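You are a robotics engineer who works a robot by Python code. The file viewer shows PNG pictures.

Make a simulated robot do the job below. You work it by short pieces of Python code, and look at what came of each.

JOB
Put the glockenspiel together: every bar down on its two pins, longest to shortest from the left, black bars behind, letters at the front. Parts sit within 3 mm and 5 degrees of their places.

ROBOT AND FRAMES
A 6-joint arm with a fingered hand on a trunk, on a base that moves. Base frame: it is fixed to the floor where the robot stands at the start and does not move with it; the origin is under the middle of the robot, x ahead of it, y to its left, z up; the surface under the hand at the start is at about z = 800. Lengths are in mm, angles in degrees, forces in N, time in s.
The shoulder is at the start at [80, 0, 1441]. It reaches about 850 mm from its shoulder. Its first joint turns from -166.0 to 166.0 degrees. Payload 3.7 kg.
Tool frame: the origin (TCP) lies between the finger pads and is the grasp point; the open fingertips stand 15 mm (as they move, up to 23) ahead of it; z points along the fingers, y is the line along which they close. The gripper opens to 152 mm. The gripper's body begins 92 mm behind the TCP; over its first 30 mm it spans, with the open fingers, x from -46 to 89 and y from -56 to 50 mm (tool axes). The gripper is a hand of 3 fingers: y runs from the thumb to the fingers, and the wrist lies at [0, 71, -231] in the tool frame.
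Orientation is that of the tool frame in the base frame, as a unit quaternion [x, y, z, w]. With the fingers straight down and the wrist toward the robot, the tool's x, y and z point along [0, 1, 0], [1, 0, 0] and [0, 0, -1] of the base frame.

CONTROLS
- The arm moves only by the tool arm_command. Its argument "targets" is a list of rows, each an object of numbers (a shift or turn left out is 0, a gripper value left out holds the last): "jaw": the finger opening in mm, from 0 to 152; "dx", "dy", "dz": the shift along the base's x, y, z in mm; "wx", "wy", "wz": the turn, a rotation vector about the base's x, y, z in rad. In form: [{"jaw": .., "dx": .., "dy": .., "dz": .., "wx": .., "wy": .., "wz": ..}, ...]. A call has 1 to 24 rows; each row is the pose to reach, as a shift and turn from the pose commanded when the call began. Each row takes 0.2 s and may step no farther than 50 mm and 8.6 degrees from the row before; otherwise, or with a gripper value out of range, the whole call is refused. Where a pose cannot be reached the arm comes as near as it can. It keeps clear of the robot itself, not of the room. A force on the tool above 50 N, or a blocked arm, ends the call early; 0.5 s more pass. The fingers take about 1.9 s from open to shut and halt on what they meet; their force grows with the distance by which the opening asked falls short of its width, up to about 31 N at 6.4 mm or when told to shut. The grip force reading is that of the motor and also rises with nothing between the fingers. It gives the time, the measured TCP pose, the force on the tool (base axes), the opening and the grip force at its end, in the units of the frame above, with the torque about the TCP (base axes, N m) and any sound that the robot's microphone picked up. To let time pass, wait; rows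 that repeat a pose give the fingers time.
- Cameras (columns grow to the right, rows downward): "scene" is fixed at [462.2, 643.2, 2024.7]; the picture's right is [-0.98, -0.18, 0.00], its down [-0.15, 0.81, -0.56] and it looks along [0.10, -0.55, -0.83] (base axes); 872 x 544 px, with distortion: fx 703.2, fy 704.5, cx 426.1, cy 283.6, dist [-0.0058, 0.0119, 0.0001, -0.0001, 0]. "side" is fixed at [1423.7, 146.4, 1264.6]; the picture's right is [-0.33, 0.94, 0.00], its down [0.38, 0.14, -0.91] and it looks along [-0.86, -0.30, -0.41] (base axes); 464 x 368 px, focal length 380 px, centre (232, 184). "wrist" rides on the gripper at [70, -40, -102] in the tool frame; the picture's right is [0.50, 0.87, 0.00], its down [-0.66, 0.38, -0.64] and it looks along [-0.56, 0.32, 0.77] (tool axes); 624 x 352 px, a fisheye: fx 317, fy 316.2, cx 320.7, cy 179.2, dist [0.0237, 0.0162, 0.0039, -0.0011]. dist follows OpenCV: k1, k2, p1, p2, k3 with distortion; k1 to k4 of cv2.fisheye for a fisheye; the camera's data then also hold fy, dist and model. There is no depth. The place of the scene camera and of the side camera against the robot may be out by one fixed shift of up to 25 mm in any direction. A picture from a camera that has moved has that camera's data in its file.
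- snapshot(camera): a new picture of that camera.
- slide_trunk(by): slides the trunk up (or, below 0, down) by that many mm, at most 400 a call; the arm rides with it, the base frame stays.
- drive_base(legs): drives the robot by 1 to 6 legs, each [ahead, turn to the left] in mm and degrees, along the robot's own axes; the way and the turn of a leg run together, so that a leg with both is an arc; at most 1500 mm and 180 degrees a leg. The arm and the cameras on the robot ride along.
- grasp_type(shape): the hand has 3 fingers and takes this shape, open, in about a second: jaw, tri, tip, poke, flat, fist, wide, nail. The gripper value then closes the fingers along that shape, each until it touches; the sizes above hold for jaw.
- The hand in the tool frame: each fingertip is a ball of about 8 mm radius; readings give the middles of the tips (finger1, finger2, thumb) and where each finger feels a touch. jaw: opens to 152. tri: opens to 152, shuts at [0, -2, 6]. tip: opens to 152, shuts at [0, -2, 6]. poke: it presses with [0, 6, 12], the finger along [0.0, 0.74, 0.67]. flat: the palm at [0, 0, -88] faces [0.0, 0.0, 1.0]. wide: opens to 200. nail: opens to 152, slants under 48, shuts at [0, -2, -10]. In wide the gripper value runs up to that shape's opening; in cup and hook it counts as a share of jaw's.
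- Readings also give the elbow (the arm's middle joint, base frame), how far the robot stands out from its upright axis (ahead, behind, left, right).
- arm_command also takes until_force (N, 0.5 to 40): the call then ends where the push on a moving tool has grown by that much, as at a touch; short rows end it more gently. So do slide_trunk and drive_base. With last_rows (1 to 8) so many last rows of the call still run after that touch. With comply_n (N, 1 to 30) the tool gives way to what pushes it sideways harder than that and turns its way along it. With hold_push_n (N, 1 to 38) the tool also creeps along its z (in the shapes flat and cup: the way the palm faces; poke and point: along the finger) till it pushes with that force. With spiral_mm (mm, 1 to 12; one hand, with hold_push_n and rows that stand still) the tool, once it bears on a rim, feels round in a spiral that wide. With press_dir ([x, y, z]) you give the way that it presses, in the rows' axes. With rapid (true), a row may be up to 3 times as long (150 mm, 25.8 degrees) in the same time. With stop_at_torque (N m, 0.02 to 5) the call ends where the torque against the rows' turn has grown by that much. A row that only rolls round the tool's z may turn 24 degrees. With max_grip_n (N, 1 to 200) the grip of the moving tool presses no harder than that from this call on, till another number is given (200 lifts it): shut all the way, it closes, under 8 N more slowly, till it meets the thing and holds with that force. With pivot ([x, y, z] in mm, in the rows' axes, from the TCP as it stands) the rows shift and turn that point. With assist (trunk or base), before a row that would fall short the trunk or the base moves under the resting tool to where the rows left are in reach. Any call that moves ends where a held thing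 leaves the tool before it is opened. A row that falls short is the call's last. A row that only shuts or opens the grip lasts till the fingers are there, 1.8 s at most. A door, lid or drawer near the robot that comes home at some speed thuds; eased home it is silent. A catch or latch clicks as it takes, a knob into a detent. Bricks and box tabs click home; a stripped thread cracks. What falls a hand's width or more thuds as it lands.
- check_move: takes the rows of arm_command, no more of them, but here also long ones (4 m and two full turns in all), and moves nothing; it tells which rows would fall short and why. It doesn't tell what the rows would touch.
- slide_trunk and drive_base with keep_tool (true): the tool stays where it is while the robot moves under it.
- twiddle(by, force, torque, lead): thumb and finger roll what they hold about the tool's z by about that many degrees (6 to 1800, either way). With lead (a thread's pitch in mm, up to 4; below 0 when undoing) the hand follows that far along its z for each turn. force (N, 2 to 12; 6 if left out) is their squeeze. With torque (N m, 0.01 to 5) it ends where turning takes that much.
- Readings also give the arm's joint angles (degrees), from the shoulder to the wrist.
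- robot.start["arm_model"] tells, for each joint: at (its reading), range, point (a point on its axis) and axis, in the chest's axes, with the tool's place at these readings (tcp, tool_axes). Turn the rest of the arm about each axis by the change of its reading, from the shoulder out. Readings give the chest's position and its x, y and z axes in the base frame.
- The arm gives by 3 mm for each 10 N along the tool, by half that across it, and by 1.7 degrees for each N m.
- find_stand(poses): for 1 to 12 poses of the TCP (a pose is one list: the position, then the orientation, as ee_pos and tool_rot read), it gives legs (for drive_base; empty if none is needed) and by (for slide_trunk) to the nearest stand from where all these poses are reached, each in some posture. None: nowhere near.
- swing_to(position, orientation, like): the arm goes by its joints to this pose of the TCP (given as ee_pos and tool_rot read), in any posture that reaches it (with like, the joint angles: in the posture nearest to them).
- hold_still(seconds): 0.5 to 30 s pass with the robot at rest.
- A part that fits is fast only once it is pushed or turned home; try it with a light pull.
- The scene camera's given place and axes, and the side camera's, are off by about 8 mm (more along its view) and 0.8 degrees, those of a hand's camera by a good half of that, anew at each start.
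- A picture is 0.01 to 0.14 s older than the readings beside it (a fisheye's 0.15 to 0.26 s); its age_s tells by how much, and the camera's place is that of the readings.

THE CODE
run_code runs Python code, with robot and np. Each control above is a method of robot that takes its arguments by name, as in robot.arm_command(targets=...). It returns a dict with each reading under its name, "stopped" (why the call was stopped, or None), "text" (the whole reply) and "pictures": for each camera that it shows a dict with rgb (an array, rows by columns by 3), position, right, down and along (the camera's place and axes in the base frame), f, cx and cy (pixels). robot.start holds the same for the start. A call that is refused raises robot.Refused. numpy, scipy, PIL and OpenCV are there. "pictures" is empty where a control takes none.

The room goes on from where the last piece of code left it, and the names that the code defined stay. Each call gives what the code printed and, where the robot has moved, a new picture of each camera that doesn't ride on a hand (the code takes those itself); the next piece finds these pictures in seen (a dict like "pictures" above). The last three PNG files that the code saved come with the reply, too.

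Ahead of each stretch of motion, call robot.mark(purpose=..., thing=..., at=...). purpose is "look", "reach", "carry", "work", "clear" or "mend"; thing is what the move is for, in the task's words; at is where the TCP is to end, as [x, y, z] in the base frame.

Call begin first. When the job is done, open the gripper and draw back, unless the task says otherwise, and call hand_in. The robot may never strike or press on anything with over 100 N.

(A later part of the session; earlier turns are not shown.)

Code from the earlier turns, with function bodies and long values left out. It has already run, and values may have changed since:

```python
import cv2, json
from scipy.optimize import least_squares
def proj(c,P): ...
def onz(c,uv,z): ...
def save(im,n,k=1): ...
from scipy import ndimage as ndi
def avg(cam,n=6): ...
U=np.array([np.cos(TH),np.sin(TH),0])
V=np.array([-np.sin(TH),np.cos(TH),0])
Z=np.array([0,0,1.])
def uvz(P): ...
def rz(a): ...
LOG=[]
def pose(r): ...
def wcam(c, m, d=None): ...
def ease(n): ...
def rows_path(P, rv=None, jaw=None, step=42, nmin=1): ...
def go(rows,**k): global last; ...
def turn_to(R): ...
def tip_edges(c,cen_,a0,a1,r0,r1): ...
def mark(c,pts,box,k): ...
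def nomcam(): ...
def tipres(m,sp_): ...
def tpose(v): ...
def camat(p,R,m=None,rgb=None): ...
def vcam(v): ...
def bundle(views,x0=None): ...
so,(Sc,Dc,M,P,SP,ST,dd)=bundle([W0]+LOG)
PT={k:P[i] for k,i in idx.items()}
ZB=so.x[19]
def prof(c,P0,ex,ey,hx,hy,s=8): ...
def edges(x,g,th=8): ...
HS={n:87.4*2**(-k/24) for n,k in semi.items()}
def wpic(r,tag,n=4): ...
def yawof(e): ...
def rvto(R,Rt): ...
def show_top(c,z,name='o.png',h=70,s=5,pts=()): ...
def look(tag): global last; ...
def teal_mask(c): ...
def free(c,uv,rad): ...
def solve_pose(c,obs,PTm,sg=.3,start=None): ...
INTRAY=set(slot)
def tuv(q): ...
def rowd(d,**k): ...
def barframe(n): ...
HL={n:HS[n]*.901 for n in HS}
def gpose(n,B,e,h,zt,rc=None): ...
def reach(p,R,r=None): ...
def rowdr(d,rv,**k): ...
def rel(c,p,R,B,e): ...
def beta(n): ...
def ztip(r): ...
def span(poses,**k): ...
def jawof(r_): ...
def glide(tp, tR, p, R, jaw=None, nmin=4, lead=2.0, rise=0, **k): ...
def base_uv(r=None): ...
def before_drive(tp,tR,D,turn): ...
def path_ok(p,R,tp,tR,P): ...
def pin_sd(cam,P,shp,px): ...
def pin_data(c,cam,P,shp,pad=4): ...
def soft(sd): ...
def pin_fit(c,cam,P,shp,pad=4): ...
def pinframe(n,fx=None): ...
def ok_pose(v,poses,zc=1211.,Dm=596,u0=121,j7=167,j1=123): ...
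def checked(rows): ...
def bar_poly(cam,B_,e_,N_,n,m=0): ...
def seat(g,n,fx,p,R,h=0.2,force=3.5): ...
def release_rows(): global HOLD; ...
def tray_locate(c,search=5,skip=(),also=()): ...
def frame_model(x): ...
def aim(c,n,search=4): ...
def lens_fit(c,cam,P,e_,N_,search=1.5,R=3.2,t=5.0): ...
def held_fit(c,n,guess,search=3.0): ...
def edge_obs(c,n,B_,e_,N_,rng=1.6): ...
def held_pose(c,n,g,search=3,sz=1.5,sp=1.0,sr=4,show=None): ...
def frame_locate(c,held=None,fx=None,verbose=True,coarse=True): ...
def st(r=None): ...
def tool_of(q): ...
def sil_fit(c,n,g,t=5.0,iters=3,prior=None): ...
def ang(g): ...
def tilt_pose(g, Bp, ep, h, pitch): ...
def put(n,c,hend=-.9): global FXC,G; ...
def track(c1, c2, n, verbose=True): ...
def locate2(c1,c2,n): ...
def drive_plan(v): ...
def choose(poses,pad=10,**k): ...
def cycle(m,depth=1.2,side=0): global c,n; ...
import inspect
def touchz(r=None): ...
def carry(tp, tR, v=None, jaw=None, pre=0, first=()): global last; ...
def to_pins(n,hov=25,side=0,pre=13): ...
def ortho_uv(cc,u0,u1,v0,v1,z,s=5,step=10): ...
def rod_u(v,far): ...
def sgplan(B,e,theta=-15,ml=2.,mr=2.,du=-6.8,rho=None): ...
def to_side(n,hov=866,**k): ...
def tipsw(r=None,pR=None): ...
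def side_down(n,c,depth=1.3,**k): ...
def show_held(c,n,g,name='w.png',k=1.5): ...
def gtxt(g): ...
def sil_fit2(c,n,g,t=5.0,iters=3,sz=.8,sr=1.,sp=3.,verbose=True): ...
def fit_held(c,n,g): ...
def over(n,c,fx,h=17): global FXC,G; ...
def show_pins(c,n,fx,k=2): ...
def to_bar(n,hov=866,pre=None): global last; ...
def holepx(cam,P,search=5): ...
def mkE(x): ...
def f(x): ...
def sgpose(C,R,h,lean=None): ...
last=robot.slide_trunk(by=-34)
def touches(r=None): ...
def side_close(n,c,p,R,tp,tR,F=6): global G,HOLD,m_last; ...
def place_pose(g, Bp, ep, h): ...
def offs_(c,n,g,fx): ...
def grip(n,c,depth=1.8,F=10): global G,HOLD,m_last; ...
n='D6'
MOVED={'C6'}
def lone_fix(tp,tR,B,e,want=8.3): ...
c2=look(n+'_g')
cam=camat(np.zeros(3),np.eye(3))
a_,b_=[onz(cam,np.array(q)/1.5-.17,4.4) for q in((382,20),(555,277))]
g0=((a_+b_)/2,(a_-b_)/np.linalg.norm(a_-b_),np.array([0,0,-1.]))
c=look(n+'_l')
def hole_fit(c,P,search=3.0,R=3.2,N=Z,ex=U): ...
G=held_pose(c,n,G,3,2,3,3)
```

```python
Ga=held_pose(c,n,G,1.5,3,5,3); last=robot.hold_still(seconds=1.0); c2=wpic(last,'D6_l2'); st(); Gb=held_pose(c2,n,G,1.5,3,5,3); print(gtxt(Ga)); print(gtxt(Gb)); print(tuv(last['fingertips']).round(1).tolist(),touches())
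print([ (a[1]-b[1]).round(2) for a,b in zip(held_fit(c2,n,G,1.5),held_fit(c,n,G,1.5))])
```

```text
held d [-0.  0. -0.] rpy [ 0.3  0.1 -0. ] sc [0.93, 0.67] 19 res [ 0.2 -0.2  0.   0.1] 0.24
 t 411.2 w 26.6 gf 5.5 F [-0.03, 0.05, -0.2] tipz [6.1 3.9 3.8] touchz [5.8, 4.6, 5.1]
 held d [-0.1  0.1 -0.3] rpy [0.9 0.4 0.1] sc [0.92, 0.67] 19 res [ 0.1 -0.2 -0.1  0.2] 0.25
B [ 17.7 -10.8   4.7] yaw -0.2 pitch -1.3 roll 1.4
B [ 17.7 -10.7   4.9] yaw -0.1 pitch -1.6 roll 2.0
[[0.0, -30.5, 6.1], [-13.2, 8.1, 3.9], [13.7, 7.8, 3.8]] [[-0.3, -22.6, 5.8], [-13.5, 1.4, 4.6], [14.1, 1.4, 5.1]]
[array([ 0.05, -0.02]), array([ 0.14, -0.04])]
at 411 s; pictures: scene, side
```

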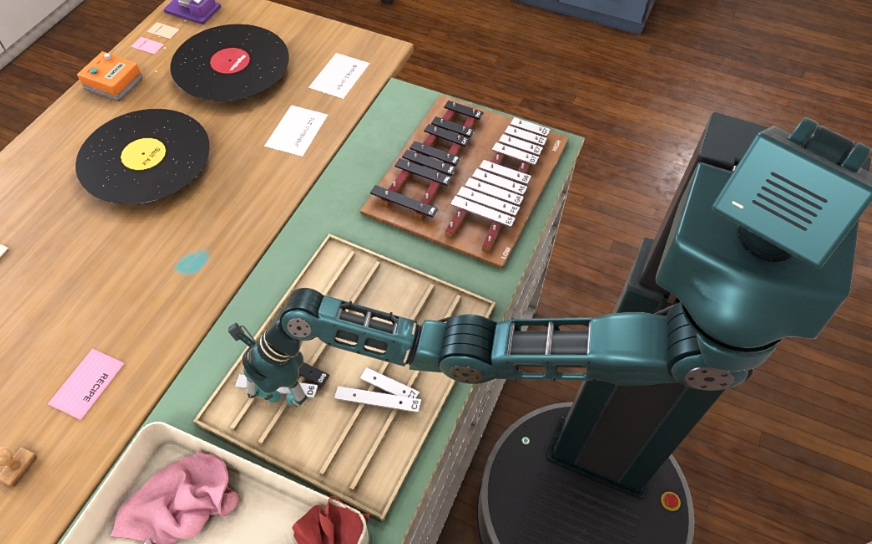

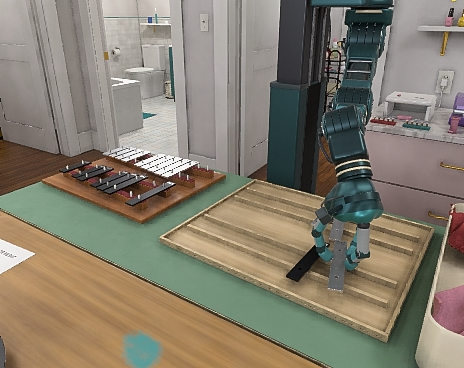

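```python
G=(G[0],G[1],G[2]); ROLL=-8.
c=to_pins(n,hov=28,pre=0); st(); print(tuv(last['fingertips']).round(1).tolist())
G=fit_held(c,n,G); fx=frame_locate(c,(n,G)); print(c['pres'],offs_(c,n,G,fx)); show_pins(c,n,fx)
```

```text
touch z [5.8 4.6 5.1] [6.  4.  5.3]
 drive [-103.3, 1.6] None [118.1  -5.7  77.8]
 t 416.4 w 26.7 gf 5.7 F [-0.24, -0.22, -0.57] tipz [6.1 4.2 3.8] touchz [6.3, 3.9, 5.2]
[[0.0, -30.5, 6.1], [-12.7, 8.0, 4.2], [13.7, 7.8, 3.8]]
 held d [ 0.5 -0.3  0.7] rpy [-1.7  0.4 -0.1] sc [0.85, 0.68] 16 res [ 0.7 -0.3 -0.4  0. ] 0.44
 held B [ 18.3 -11.1   4. ] yaw -0.3 pitch -1.6 roll -0.6
 frame [ 564.08 -112.59   -0.48  834.8 ] pins [0 1 0 0] med res 0.0
{(1, 0): [0.0, 0.0]} (array([-0.54,  1.42, 31.33]), np.float64(-0.41))
at 416 s; pictures: scene, side, w.png
```

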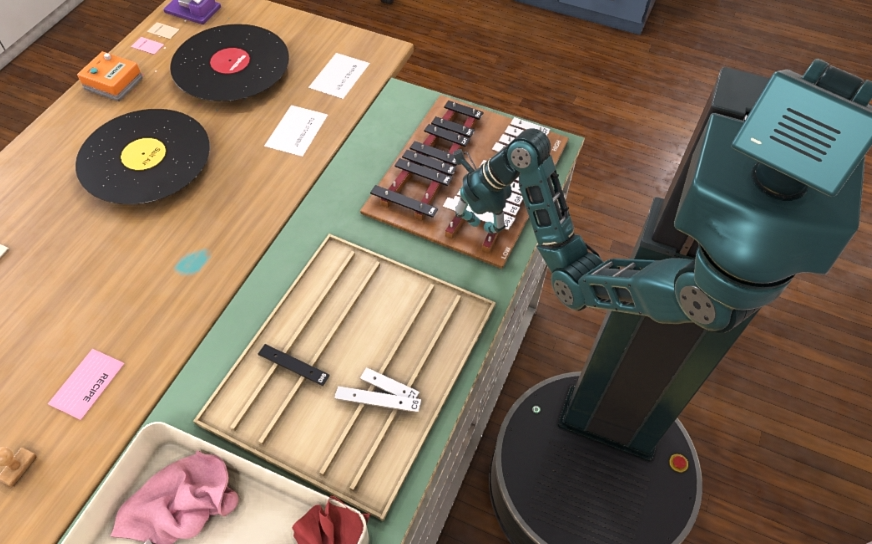

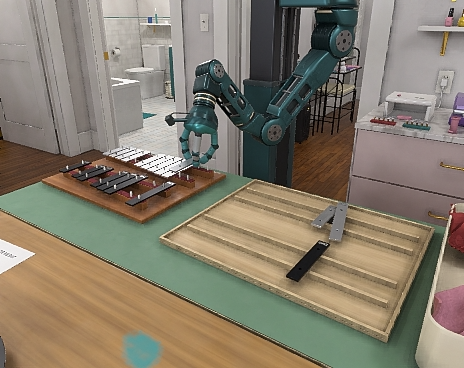

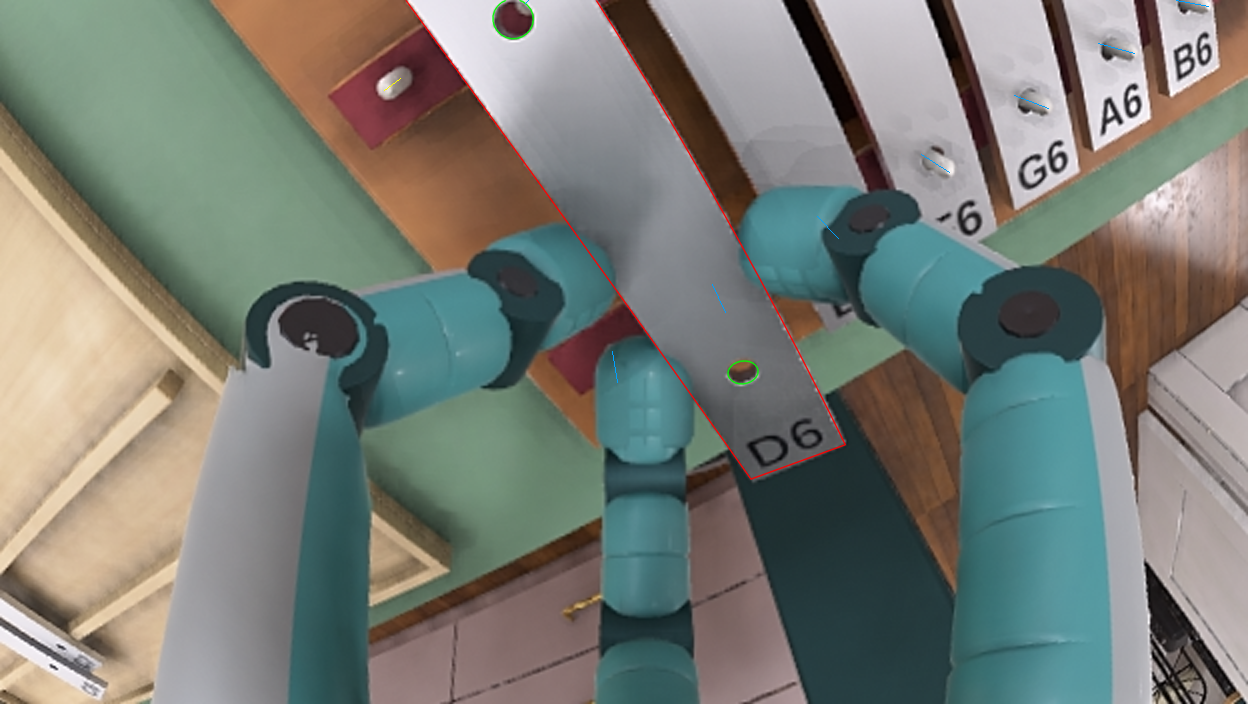

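```python
p,R=tpose(c); tp,tR=place_pose(G,*pinframe(n,fx),17.5); d=tp-p; t=np.linspace(0,1,20)[:,None]
r=go(checked(rows_path(d*[1,1,0]*(1-(1-t)**3)+d*[0,0,1]*t**2,rvto(R,tR),nmin=3))); c1=c
c=look(n+'_f2'); G=fit_held(c,n,G); fa=frame_locate(c,(n,G),fx=fx,coarse=False); fb=track(c1,c,n); print(fa.round(2),None if fb is None else fb.round(2),offs_(c,n,G,fa))
def zoom(c,n,g,fx,box,k=4):
    im=show_held(c,n,g,None,k); cc=vcam(c); Pm,e_=frame_model(fx); l_=np.cross(Z,e_); a=np.linspace(0,2*np.pi,20)[:,None]
    for k_,P_ in Pm.items():
        for zz,rr in((14,1.),(5,2.3)):
            q=(proj(cc,P_+Z*zz+rr*(U*np.cos(a)+V*np.sin(a)))+.5)*k; cv2.polylines(im,[(q*16).astype(np.int32)],True,(0,160,255),1,cv2.LINE_AA,4)
    u0,u1,v0,v1=box; save(im[v0*k:v1*k,u0*k:u1*k],'w.png')
zoom(c,n,G,fa,(150,600,0,260))
```

```text
held d [ 0.  -0.   0.1] rpy [-0.4 -0.2 -0.1] sc [0.86, 0.69] 19 res [ 0.5 -0.3 -0.3  0.2] 0.29
 held B [ 18.3 -11.1   3.9] yaw -0.4 pitch -1.4 roll -1.1
 frame [ 564.18 -111.99   -0.48  834.8 ] pins [0 1 0 0] med res 0.0
 tracked 4 med res 0.09
[ 564.18 -111.99   -0.48  834.8   165.3 ] [ 564.76 -111.63   -0.48  834.69  165.3 ] (array([-0.17,  0.64, 17.24]), np.float64(0.1))
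at 418 s; pictures: scene, side, w.png
```

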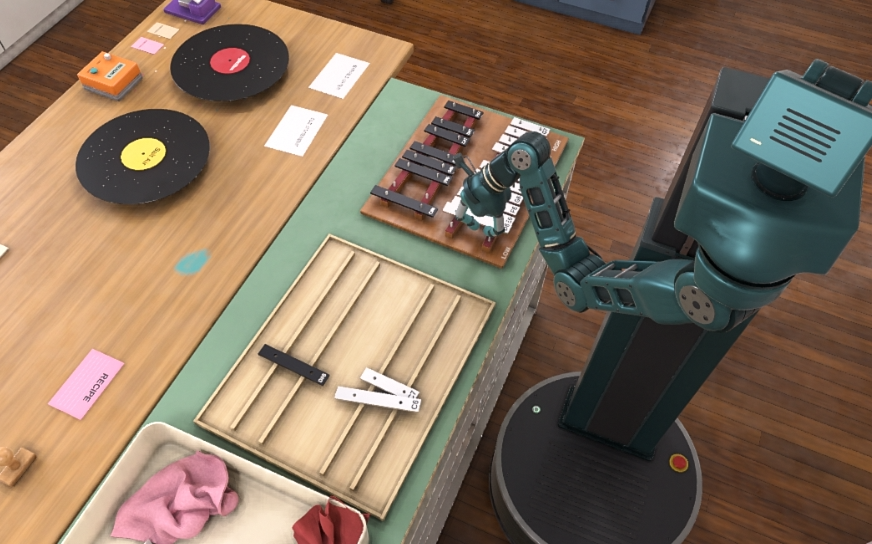

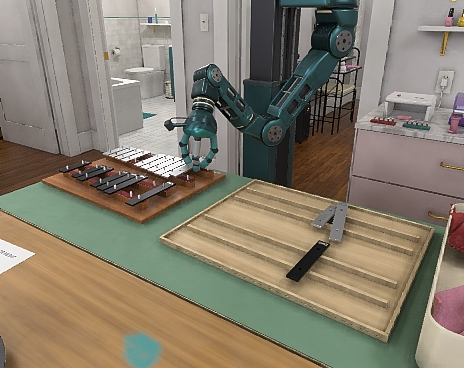

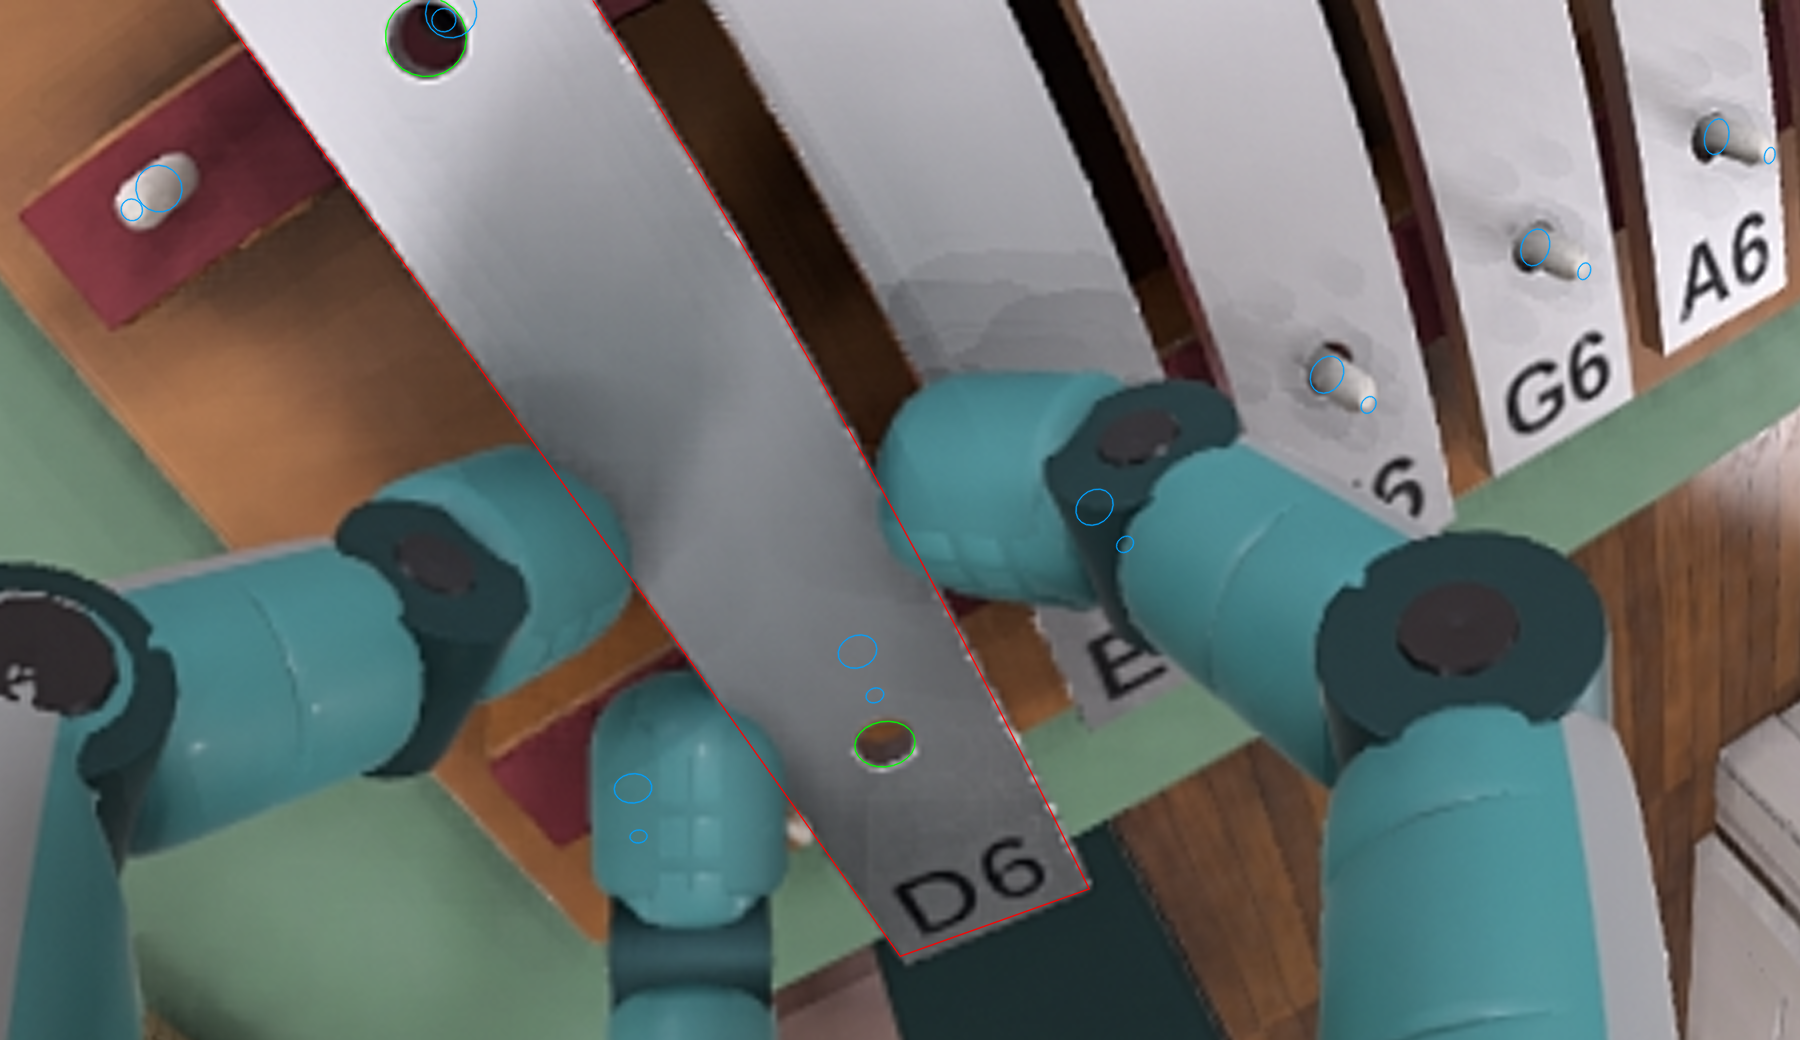

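```python
fx=fa; p,R=tpose(c); r=seat(G,n,fx,p,R,h=6.5,force=4.5)
c=look(n+'_s'); st(); print(tuv(last['fingertips']).round(1).tolist(),touches(),offs_(c,n,G,fx)); G2=fit_held(c,n,G); f2=frame_locate(c,(n,G2),fx=fx,coarse=False); print(offs_(c,n,G2,f2)); zoom(c,n,G2,f2,(150,500,0,260))
```

```text
STOPPED: stopped in row 3: the force on the tool changed by as much as was asked; the commanded pose now lies on the row's line, as far along as the tool got
 t 419.9 w 26.6 gf 6.1 F [-2.36, -1.33, 0.72] tipz [6.1 4.2 4.3] touchz [5.9, 1.6, 5.0]
[[0.0, -30.5, 6.1], [-12.7, 8.0, 4.2], [13.8, 7.4, 4.3]] [[0.5, -24.4, 5.9], [-17.6, 10.3, 1.6], [13.8, 0.8, 5.0]] (array([-0.16, -1.83, 10.18]), np.float64(0.16))
 held d [ 0.1 -0.1 -0.2] rpy [-0.1  1.1 -0.2] sc [0.76, 0.72] 19 res [ 0.5 -0.4 -0.2  0.2] 0.48
 held B [ 18.4 -11.3   4.1] yaw -0.6 pitch -2.4 roll -1.1
 frame [ 564.   -112.67   -0.48  834.8 ] pins [0 1 0 0] med res 0.0
(array([ 0.05, -1.3 ,  9.99]), np.float64(-0.14))
at 420 s; pictures: scene, side, w.png
```

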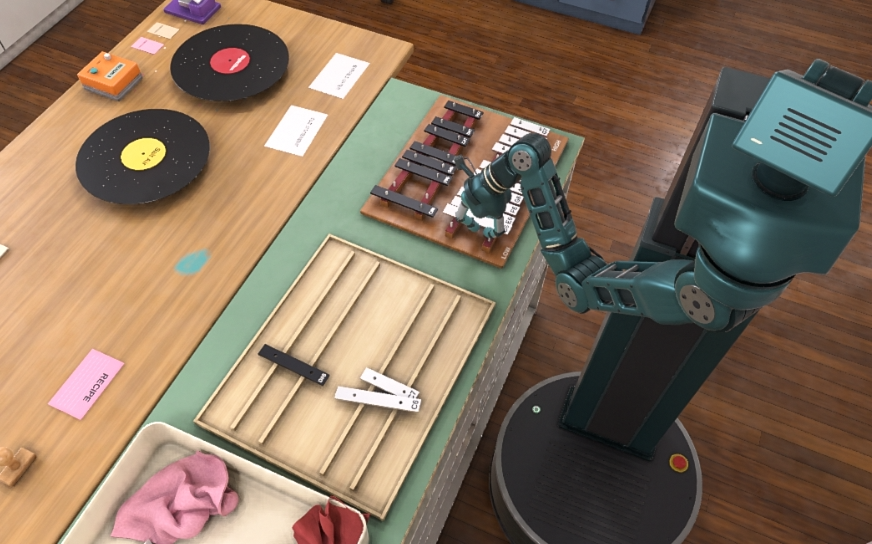

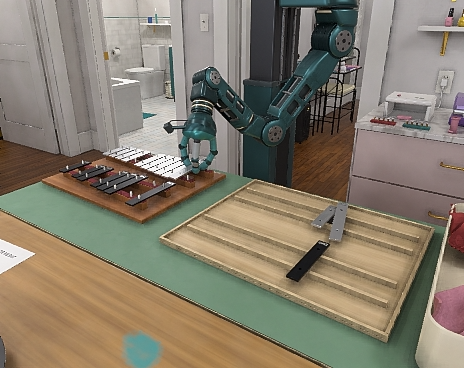

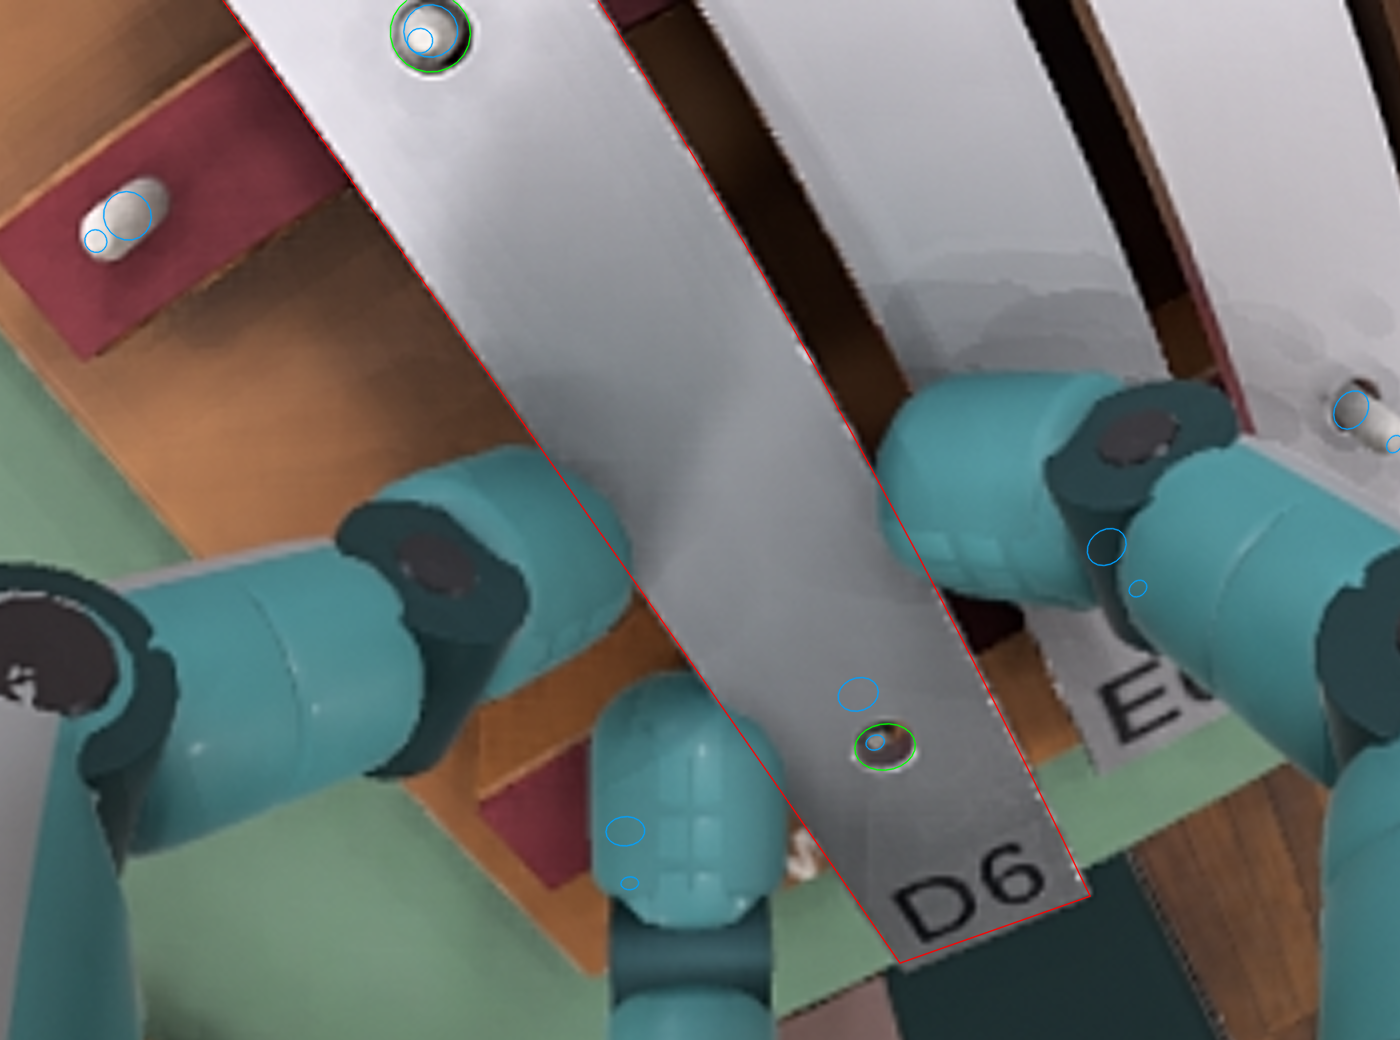

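```python
G=G2; Bp,ep=pinframe(n,f2); lp=np.cross(Z,ep)
robot.mark(purpose='clear',thing='bar D6',at=(pose(last)[0]+ep*17+Z*20).tolist())
release_rows(); r=go([rowd(ep*8-lp*2.3,jaw=46.),rowd(ep*17-lp*3.8+Z*.5,jaw=46.)]); print(r['ft_force'],r.get('sound'),touches())
c=look('D6_r'); st(); print(touches())
f3=frame_locate(c,None,fx=f2,coarse=False); p,R=tpose(c); Bp,ep=pinframe(n,f3); g=(R.T@(Bp+Z*5-p),R.T@ep,R.T@Z); show_held(c,n,g,'w.png',1.6)
```

```text
[0.1, 2.1, -0.1] None [[-4.6, -29.8, 14.4], [-16.7, 3.6, 5.0], [16.8, 2.2, 6.5]]
 t 421.3 w 51.8 gf 0.1 F [1.5, -1.5, 2.4] tipz [5.7 4.6 6.4] touchz [None, -1.5, None]
[None, [-41.2, 26.0, -1.5], None]
Traceback (most recent call last):
  File "code144", line 6, in <module>
    f3=frame_locate(c,None,fx=f2,coarse=False); p,R=tpose(c); Bp,ep=pinframe(n,f3); g=(R.T@(Bp+Z*5-p),R.T@ep,R.T@Z); show_held(c,n,g,'w.png',1.6)
  File "code69", line 86, in frame_locate
    s=least_squares(res,fx[:4],loss='cauchy',f_scale=1.5); fx[:4]=s.x
  File "code69", line 85, in res
    Pm,_=frame_model([*x,fx[4]]); return np.r_[np.concatenate([(proj(cc,Pm[k]+Z*7)-o)/sg for k,(o,sg) in obs.items()]),(x[2]-FXC[2])/.5,(x[3]-ZR)/.9]
                                               ~~~~~~~~~~~~~~^^^^^^^^^^^^^^^^^^^^^^^^^^^^^^^^^^^^^^^^^^^^^^^^^^^^^^^^^
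ValueError: need at least one array to concatenate
at 421 s; pictures: scene, side
```

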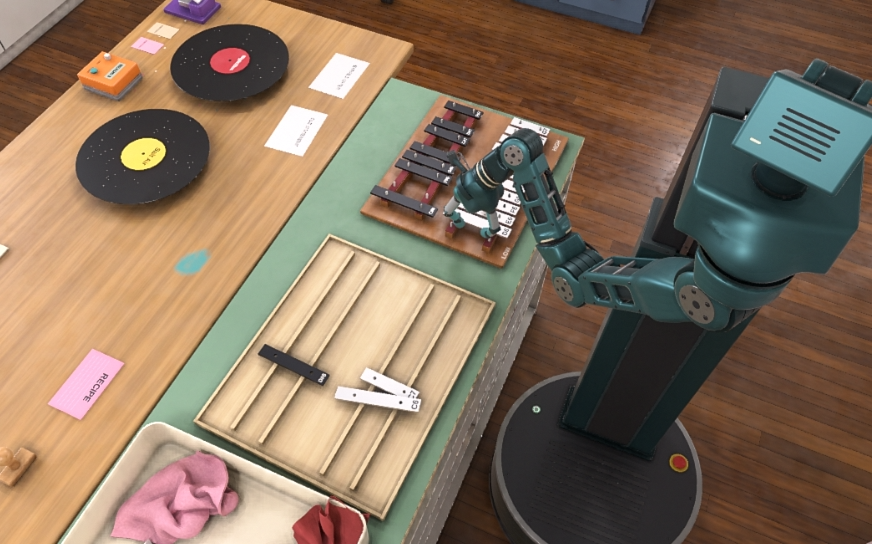

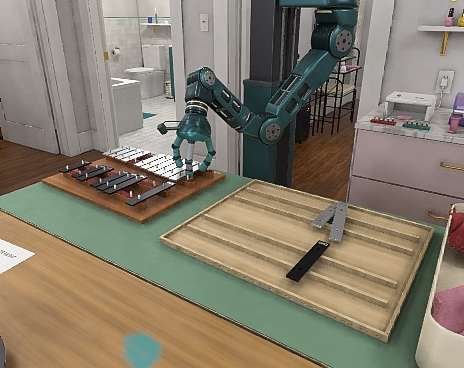

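```python
print(tuv(last['fingertips']).round(1).tolist())
p,R=tpose(c); Bp,ep=pinframe(n,f2); g=(R.T@(Bp+Z*5-p),R.T@ep,R.T@Z); zoom(c,n,g,f2,(130,560,0,280),3)
```

```text
[[0.2, -39.2, 5.7], [-26.0, 15.0, 4.6], [28.0, 16.2, 6.4]]
at 421 s; pictures: w.png
```

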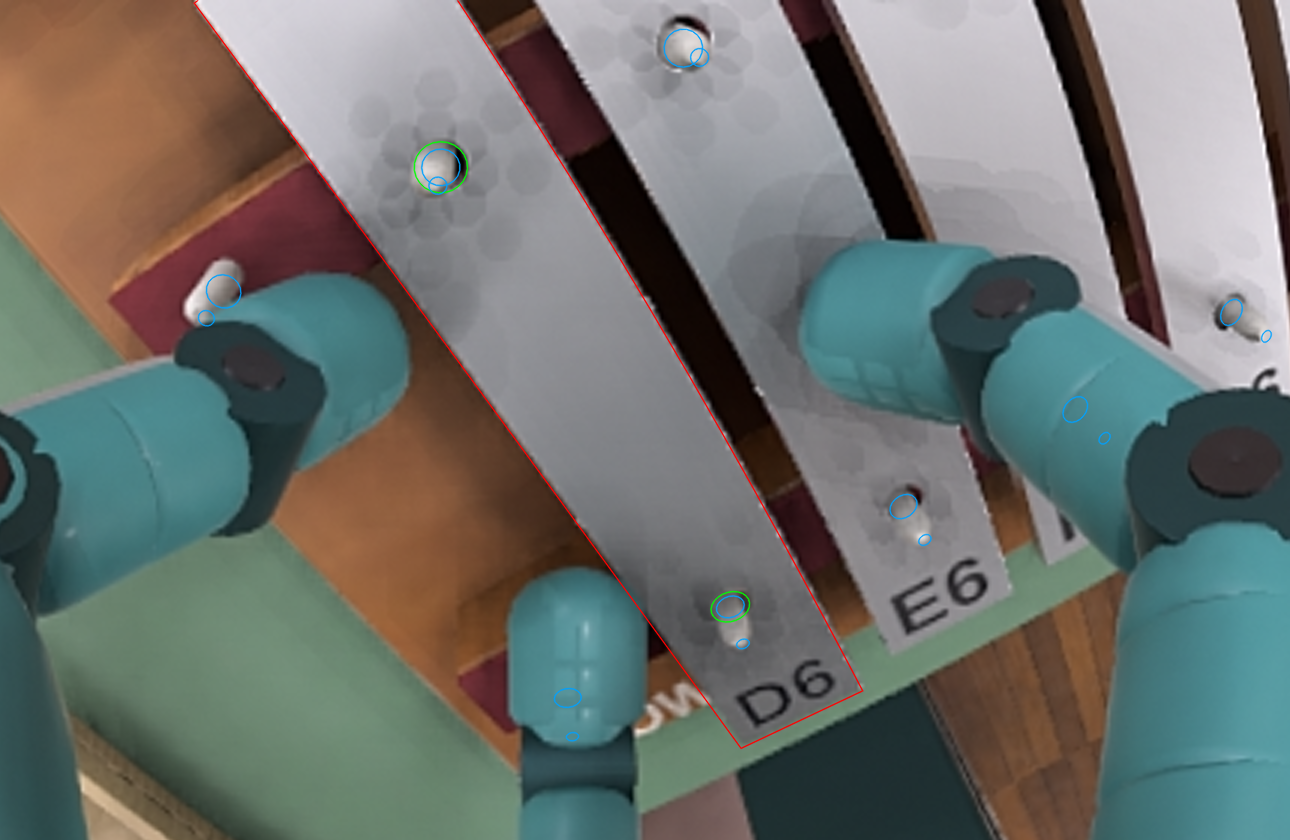

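```python
s_=avg('scene',8); cs=dict(Sc); cs['rgb']=s_['rgb']; d_=avg('side',8); cd=dict(Dc); cd['rgb']=d_['rgb']
def bar_outline(im,m,u1,v1,s,col=(255,0,0)):
    B_,e_,l_=barframe(m); q=np.array([uvz(B_+e_*a*HL[m]+l_*b*12.5) for a,b in((1,1),(1,-1),(-1,-1),(-1,1))]); cv2.polylines(im,[(np.c_[v1-q[:,1],u1-q[:,0]]*s*16).astype(np.int32)],True,col,1,cv2.LINE_AA,4)
def fit_black_scene(m):
    B0,e0,l0=barframe(m); val=cs['rgb'].astype(np.float32).max(-1)
    def f(x):
        e_=rz(np.radians(x[2]))@e0; l_=np.cross(Z,e_); B_=B0+e0*x[0]+l0*x[1]-Z*2.5; out=[]
        a=np.linspace(-.85,.6,12)[:,None]*HL[m]; b=np.linspace(-8,8,5)[:,None]
        g=lambda P:ndi.map_coordinates(val,proj(cs,P)[:,::-1].T,order=1)
        out+=list(np.log(g(B_-e_*a+l_*14.)/g(B_-e_*a-l_*14.))); out+=list(np.log(g(B_+e_*(HL[m]+.6)+l_*b)/g(B_-e_*(HL[m]+.6)+l_*b)))
        return np.array(out)
    return least_squares(f,[0,-2,0.],loss='soft_l1',f_scale=.2,diff_step=None,jac='3-point').x
m='D#6'; print(fit_black_scene(m))
im=ortho_uv(cs,660,835,270,350,820.8,5); bar_outline(im,m,835,350,5); im2=ortho_uv(cd,660,835,270,350,820.8,5); bar_outline(im2,m,835,350,5); save(np.hstack([im,im2]),'a.png')
print([uvz(hole_fit(cs,PT[('h',m,j)],5)[0]-PT[('h',m,j)]).round(1) for j in(0,1)],[uvz(hole_fit(cd,PT[('h',m,j)],5)[0]-PT[('h',m,j)]).round(1) for j in(0,1)])
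```

```text
scene 0.6873417293381545
side 0.6896418075196888
[-0.34  0.04 -0.11]
[array([ 0.3, -0.6,  0. ]), array([ 0.7, -1.7,  0. ])] [array([ 0.1, -0.3,  0. ]), array([ 0.2, -0. ,  0. ])]
at 421 s; pictures: a.png
```

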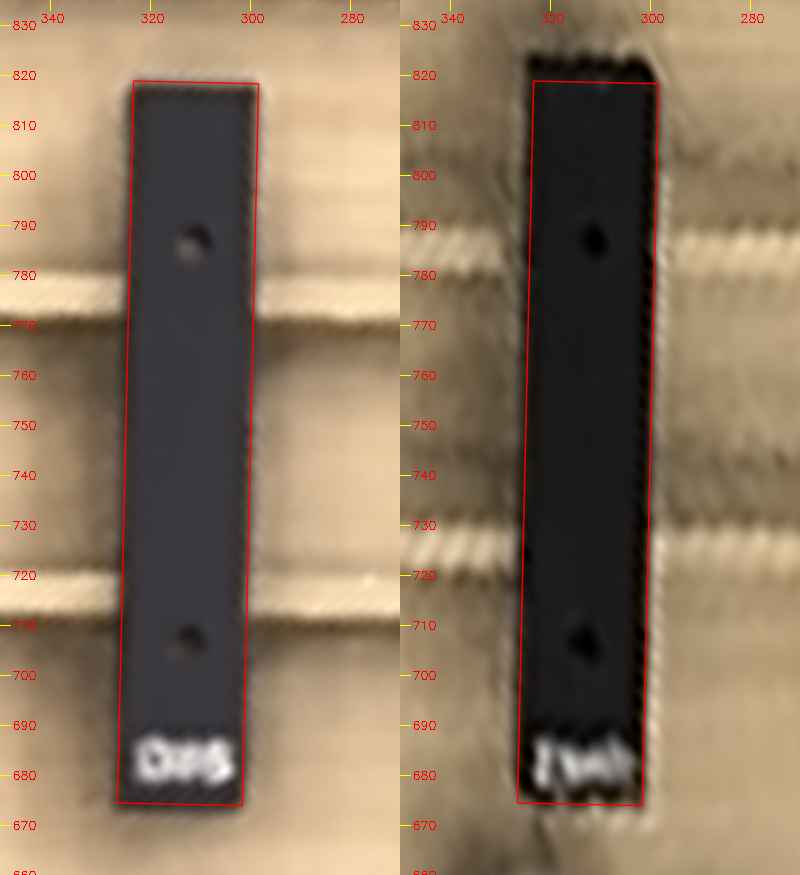

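```python
MOVED={'C6'}; n='D#6'; B,e,nl=barframe(n); kD=dict(theta=15,ml=2.5,mr=2.5,du=7.3,rho=rod_u(uvz(B)[1],True)-60.4)
C,R_,r_,D=sgplan(B,e,**kD); ps=[sgpose(C,R_,h) for h in (866,ZB-2.5)]; v=choose(ps,pad=14); print(v,r_,base_uv())
robot.mark(purpose='reach',thing='bar '+n,at=ps[1][0].tolist())
carry(*ps[0],v=v,jaw=jawof(r_),pre=20); c=look(n+'_h'); st()
def locate_by_bar(c,n,sz=.5):
    p,R=tpose(c); p=p-Z*.4; B,e,nl=barframe(n); g=sil_fit2(c,n,(R.T@(B-p),R.T@e,R.T@Z),iters=4,sz=sz,sr=.3,sp=.2)
    Rz=rz(np.radians(yawof(e)-yawof(R@g[1]))); R2=Rz@R; p2=B-R2@g[0]; print(' located',uvz(p2-tpose(c)[0]).round(1),round(yawof(e)-yawof(R@g[1]),2)); return p2,R2,g
p,R,g=locate_by_bar(c,n); print(uvz(p-ps[0][0])); show_held(c,n,g,k=1.4)
```

```text
70 37.812912349576486 (np.float64(118.13426064852659), np.float64(-5.726819451142086), 77.7)
 drive [75.7, -1.6] None [119.   73.2  76.3]
 t 426.7 w 59.7 gf 0.0 F [-0.03, 0.17, 0.27] tipz [5. 6. 6.] touchz []
 sil B [ 17.5 -23.   47.3] yaw -15.5 pitch -0.0 roll 0.1 bias 0.29 cost 0.0029 n 2279
 located [ 0.9  2.2 -0.2] 0.09
[-1.73  4.21 -3.97]
at 427 s; pictures: scene, side, w.png
```

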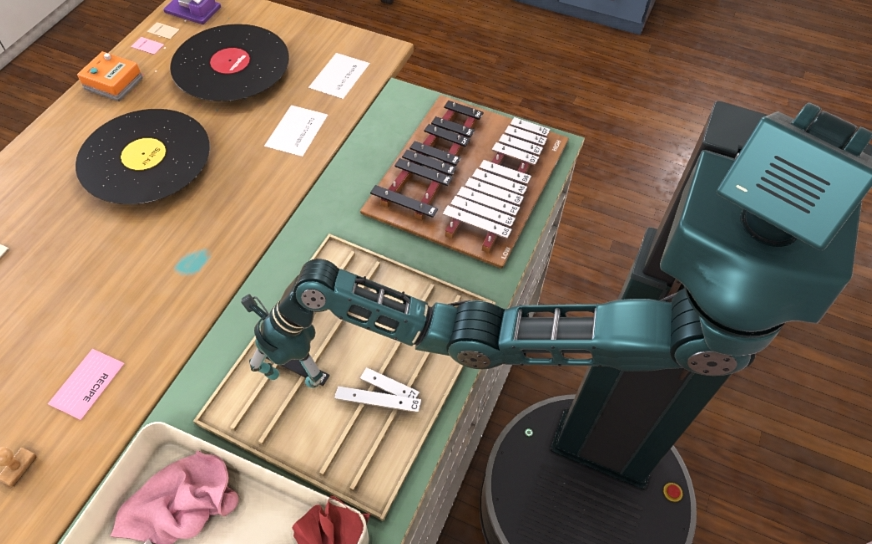

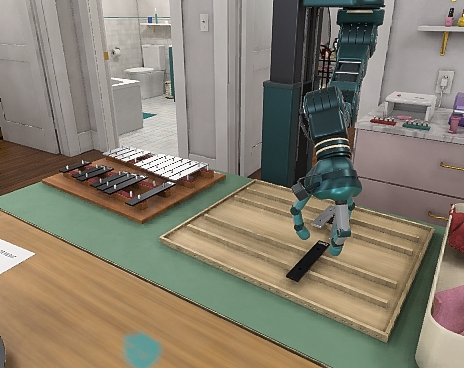

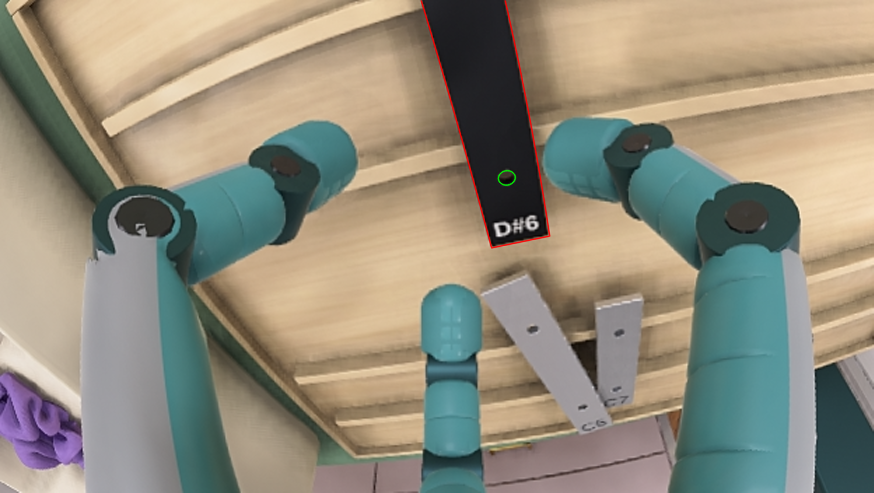

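```python
tp,tR=sgpose(C,R_,ZB-2.0)
r=glide(tp+Z*12,tR,p,R,nmin=4,lead=3); c=look(n+'_h2'); p,R,g=locate_by_bar(c,n); print(uvz(tp-p)); 
d=tp-p; rv=rvto(R,tR); assert np.abs(d[:2]).max()<4.5 and -16<d[2]<-6
r=go([rowdr(d*[1,1,.15],rv),rowdr(d*[1,1,.6],rv),rowdr(d,rv)],until_force=3); assert not r['stopped']; print(uvz(pose(r)[0]-pose(c['read'])[0]-d))
r=go([dict(jaw=18.)],max_grip_n=6); c2=look(n+'_g'); st(); T=tuv(last['fingertips']); print(T.round(1).tolist(),touches())
p2=p+tpose(c2)[0]-tpose(c)[0]; R2=tpose(c2)[1]; N_=R2.T@Z; e_=tool_of(np.r_[(T[2]-T[1])[:2],0]); e_-=N_*(e_@N_); e_/=np.linalg.norm(e_); l_=np.cross(N_,e_)
Bt=R2.T@(B-p2); mid=tool_of((T[1]+T[2])/4+T[0]/2); g0=(Bt+l_*((mid-Bt)@l_),e_,N_); print(gtxt(g0))
G=sil_fit2(c2,n,g0,iters=4,sz=.7,sr=.5,sp=.3); G=sil_fit2(c2,n,G,sz=.7,sr=.5,sp=.3); show_held(c2,n,G)
print('tip middles below top',[round(float((G[0]-np.array(t))@G[2]),1) for t in last['fingertips']])
```

```text
sil B [ 16.  -19.6  16.8] yaw -15.5 pitch -0.1 roll 0.0 bias 0.16 cost 0.0021 n 2593
 located [ 0.3  3.6 -0.4] 0.18
[ -0.55  -1.1  -12.77]
[ 0.42  0.03 -0.73]
 t 431.2 w 31.8 gf 6.2 F [-0.16, 0.06, -0.23] tipz [5.7 3.5 4.4] touchz [6.3, 5.2, 5.6]
[[-0.4, -27.6, 5.7], [-17.4, 9.7, 3.5], [18.9, 10.6, 4.4]] [[-0.5, -20.7, 6.3], [-17.7, 3.5, 5.2], [18.1, 4.4, 5.6]]
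B [17.1 -8.3  4.3] yaw 1.4 pitch -0.0 roll 0.1
 sil B [21.2 -9.1 -2.3] yaw 0.7 pitch -0.8 roll 0.4 bias 3.22 cost 0.0128 n 2699
 sil B [22.  -9.4 -3.1] yaw 0.9 pitch -0.8 roll 0.5 bias 3.54 cost 0.0106 n 2650
tip middles below top [8.9, 7.3, 7.7]
at 431 s; pictures: scene, side, w.png
```

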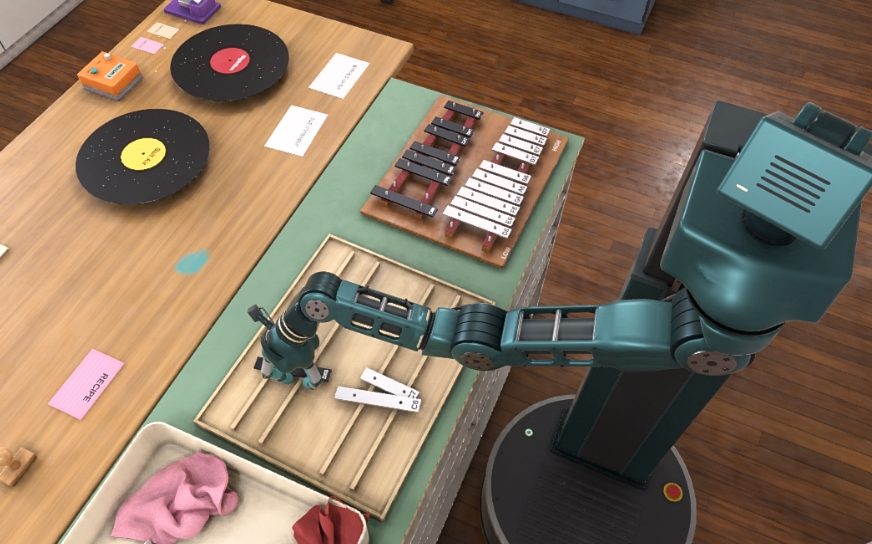

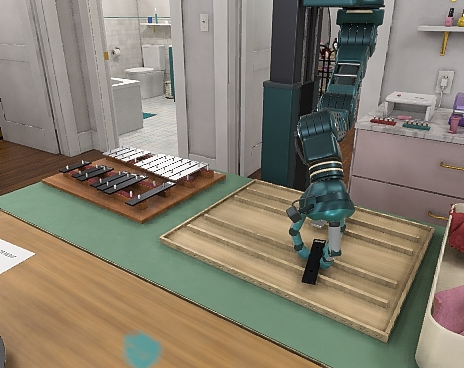

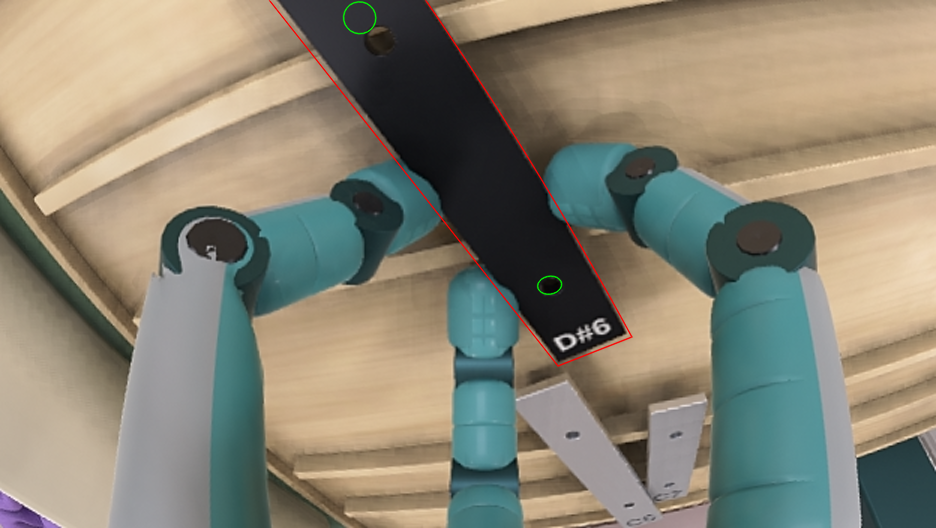

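```python
src=inspect.getsource(sil_fit2).replace('x[2]/sz,x[3]/sr,x[4]/sp,x[6]/.5]','4*x[2]/sz,4*x[3]/sr,4*x[4]/sp,(x[6]-.35)/.04]').replace("loss='soft_l1',f_scale=.5","loss='linear'").replace('x=np.zeros(7)','x=np.r_[np.zeros(6),.35]')
exec(src)
cam=camat(np.zeros(3),np.eye(3),rgb=c2['rgb']); a_,b_=[onz(cam,np.array(q)/1.5-.17,4.3) for q in((380,41),(550,285))]
fa_,fb_=[hole_fit(cam,q,2,N=g0[2],ex=g0[1]) for q in(a_,b_)]; print(tuv(fa_[0]),fa_[2],tuv(fb_[0]),fb_[2],np.linalg.norm(fa_[0]-fb_[0]),HS[n]*.9965)
e_=(fa_[0]-fb_[0])/np.linalg.norm(fa_[0]-fb_[0]); g1=((fa_[0]+fb_[0])/2,e_,g0[2]); print(gtxt(g1))
G=sil_fit2(c2,n,g1,sz=.7,sr=.5,sp=.3); im=show_held(c2,n,G,None,3); save(im[:800,400:1500],'w.png')
print('tip middles below top',[round(float((G[0]-np.array(t))@G[2]),1) for t in last['fingertips']])
```

```text
[55.62 -7.16  4.3 ] 0.5250660181045532 [-26.12  -8.06   4.3 ] 0.632672131061554 81.75231488174802 79.86564183927196
B [14.7 -7.6  4.3] yaw 0.6 pitch 0.0 roll 0.1
 sil B [14.9 -7.3  4.1] yaw 0.3 pitch -0.1 roll 0.1 bias 0.38 cost 0.0172 n 2592
tip middles below top [1.6, -0.5, 0.3]
at 431 s; pictures: w.png
```

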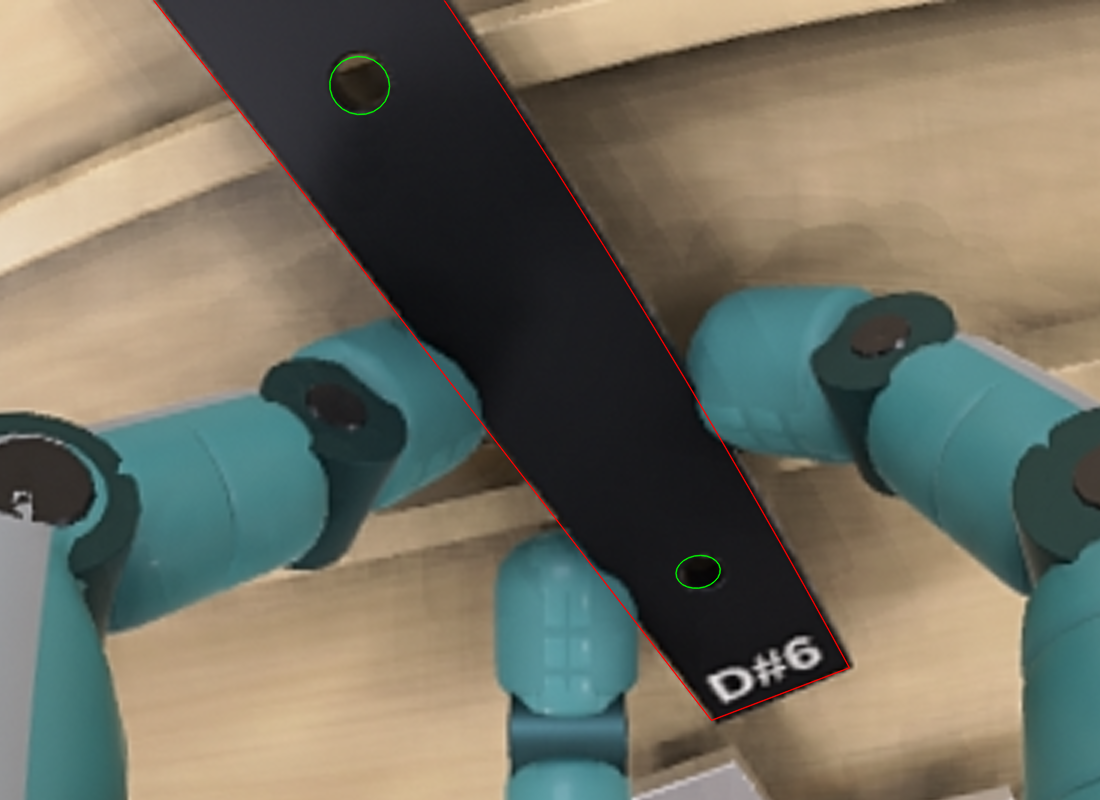

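```python
G=sil_fit2(c2,n,G,sz=4,sr=.5,sp=.3); G=sil_fit2(c2,n,G,sz=4,sr=.5,sp=.3); print([tuv(hole_fit(cam,G[0]+G[1]*sg*HS[n]*.9965/2,1.5,N=G[2],ex=G[1])[0]-G[0]-G[1]*sg*HS[n]*.9965/2).round(1) for sg in(1,-1)])
print('tip middles below top',[round(float((G[0]-np.array(t))@G[2]),1) for t in last['fingertips']])
HOLD=n; m_last=n; INTRAY.discard(n); ROLL=10.
c=to_pins(n,hov=30,pre=13); st(); print(tuv(last['fingertips']).round(1).tolist())
Gp=G; G=sil_fit2(c,n,G,sz=3,sr=1,sp=3); fx=frame_locate(c,(n,G)); print(c['pres'],offs_(c,n,G,fx)); zoom(c,n,G,fx,(130,600,0,290),3)
```

```text
sil B [15.  -7.5  3.7] yaw 0.3 pitch -0.2 roll 0.1 bias 0.39 cost 0.0159 n 2579
 sil B [15.  -7.4  3.7] yaw 0.3 pitch -0.3 roll 0.1 bias 0.38 cost 0.0152 n 2588
[array([ 0.7, -0. ,  0. ]), array([-0.5, -0.6, -0. ])]
tip middles below top [2.0, -0.0, 0.7]
 touch z [6.3 5.2 5.6] [5.3 4.9 5.1]
 drive [-158.1, 0.8] None [120.1 -82.4  76.9]
 t 436.8 w 31.4 gf 5.9 F [-0.36, -0.04, -0.21] tipz [5.7 3.5 4.4] touchz [6.3, 5.2, 5.4]
[[-0.4, -27.6, 5.7], [-17.4, 9.7, 3.5], [18.9, 10.6, 4.4]]
 sil B [14.9 -7.4  5. ] yaw 0.6 pitch -2.5 roll 0.0 bias 0.37 cost 0.0319 n 2509
 frame [ 564.48 -110.68   -0.69  834.75] pins [1 1 2 0] med res 0.35
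{(0, 0): [-1.0, 0.3], (1, 0): [0.7, 0.3], (2, 2): [0.1, -0.6], (2, 3): [-0.3, 0.1]} (array([-4.07,  4.1 , 25.65]), np.float64(0.92))
at 437 s; pictures: scene, side, w.png
```

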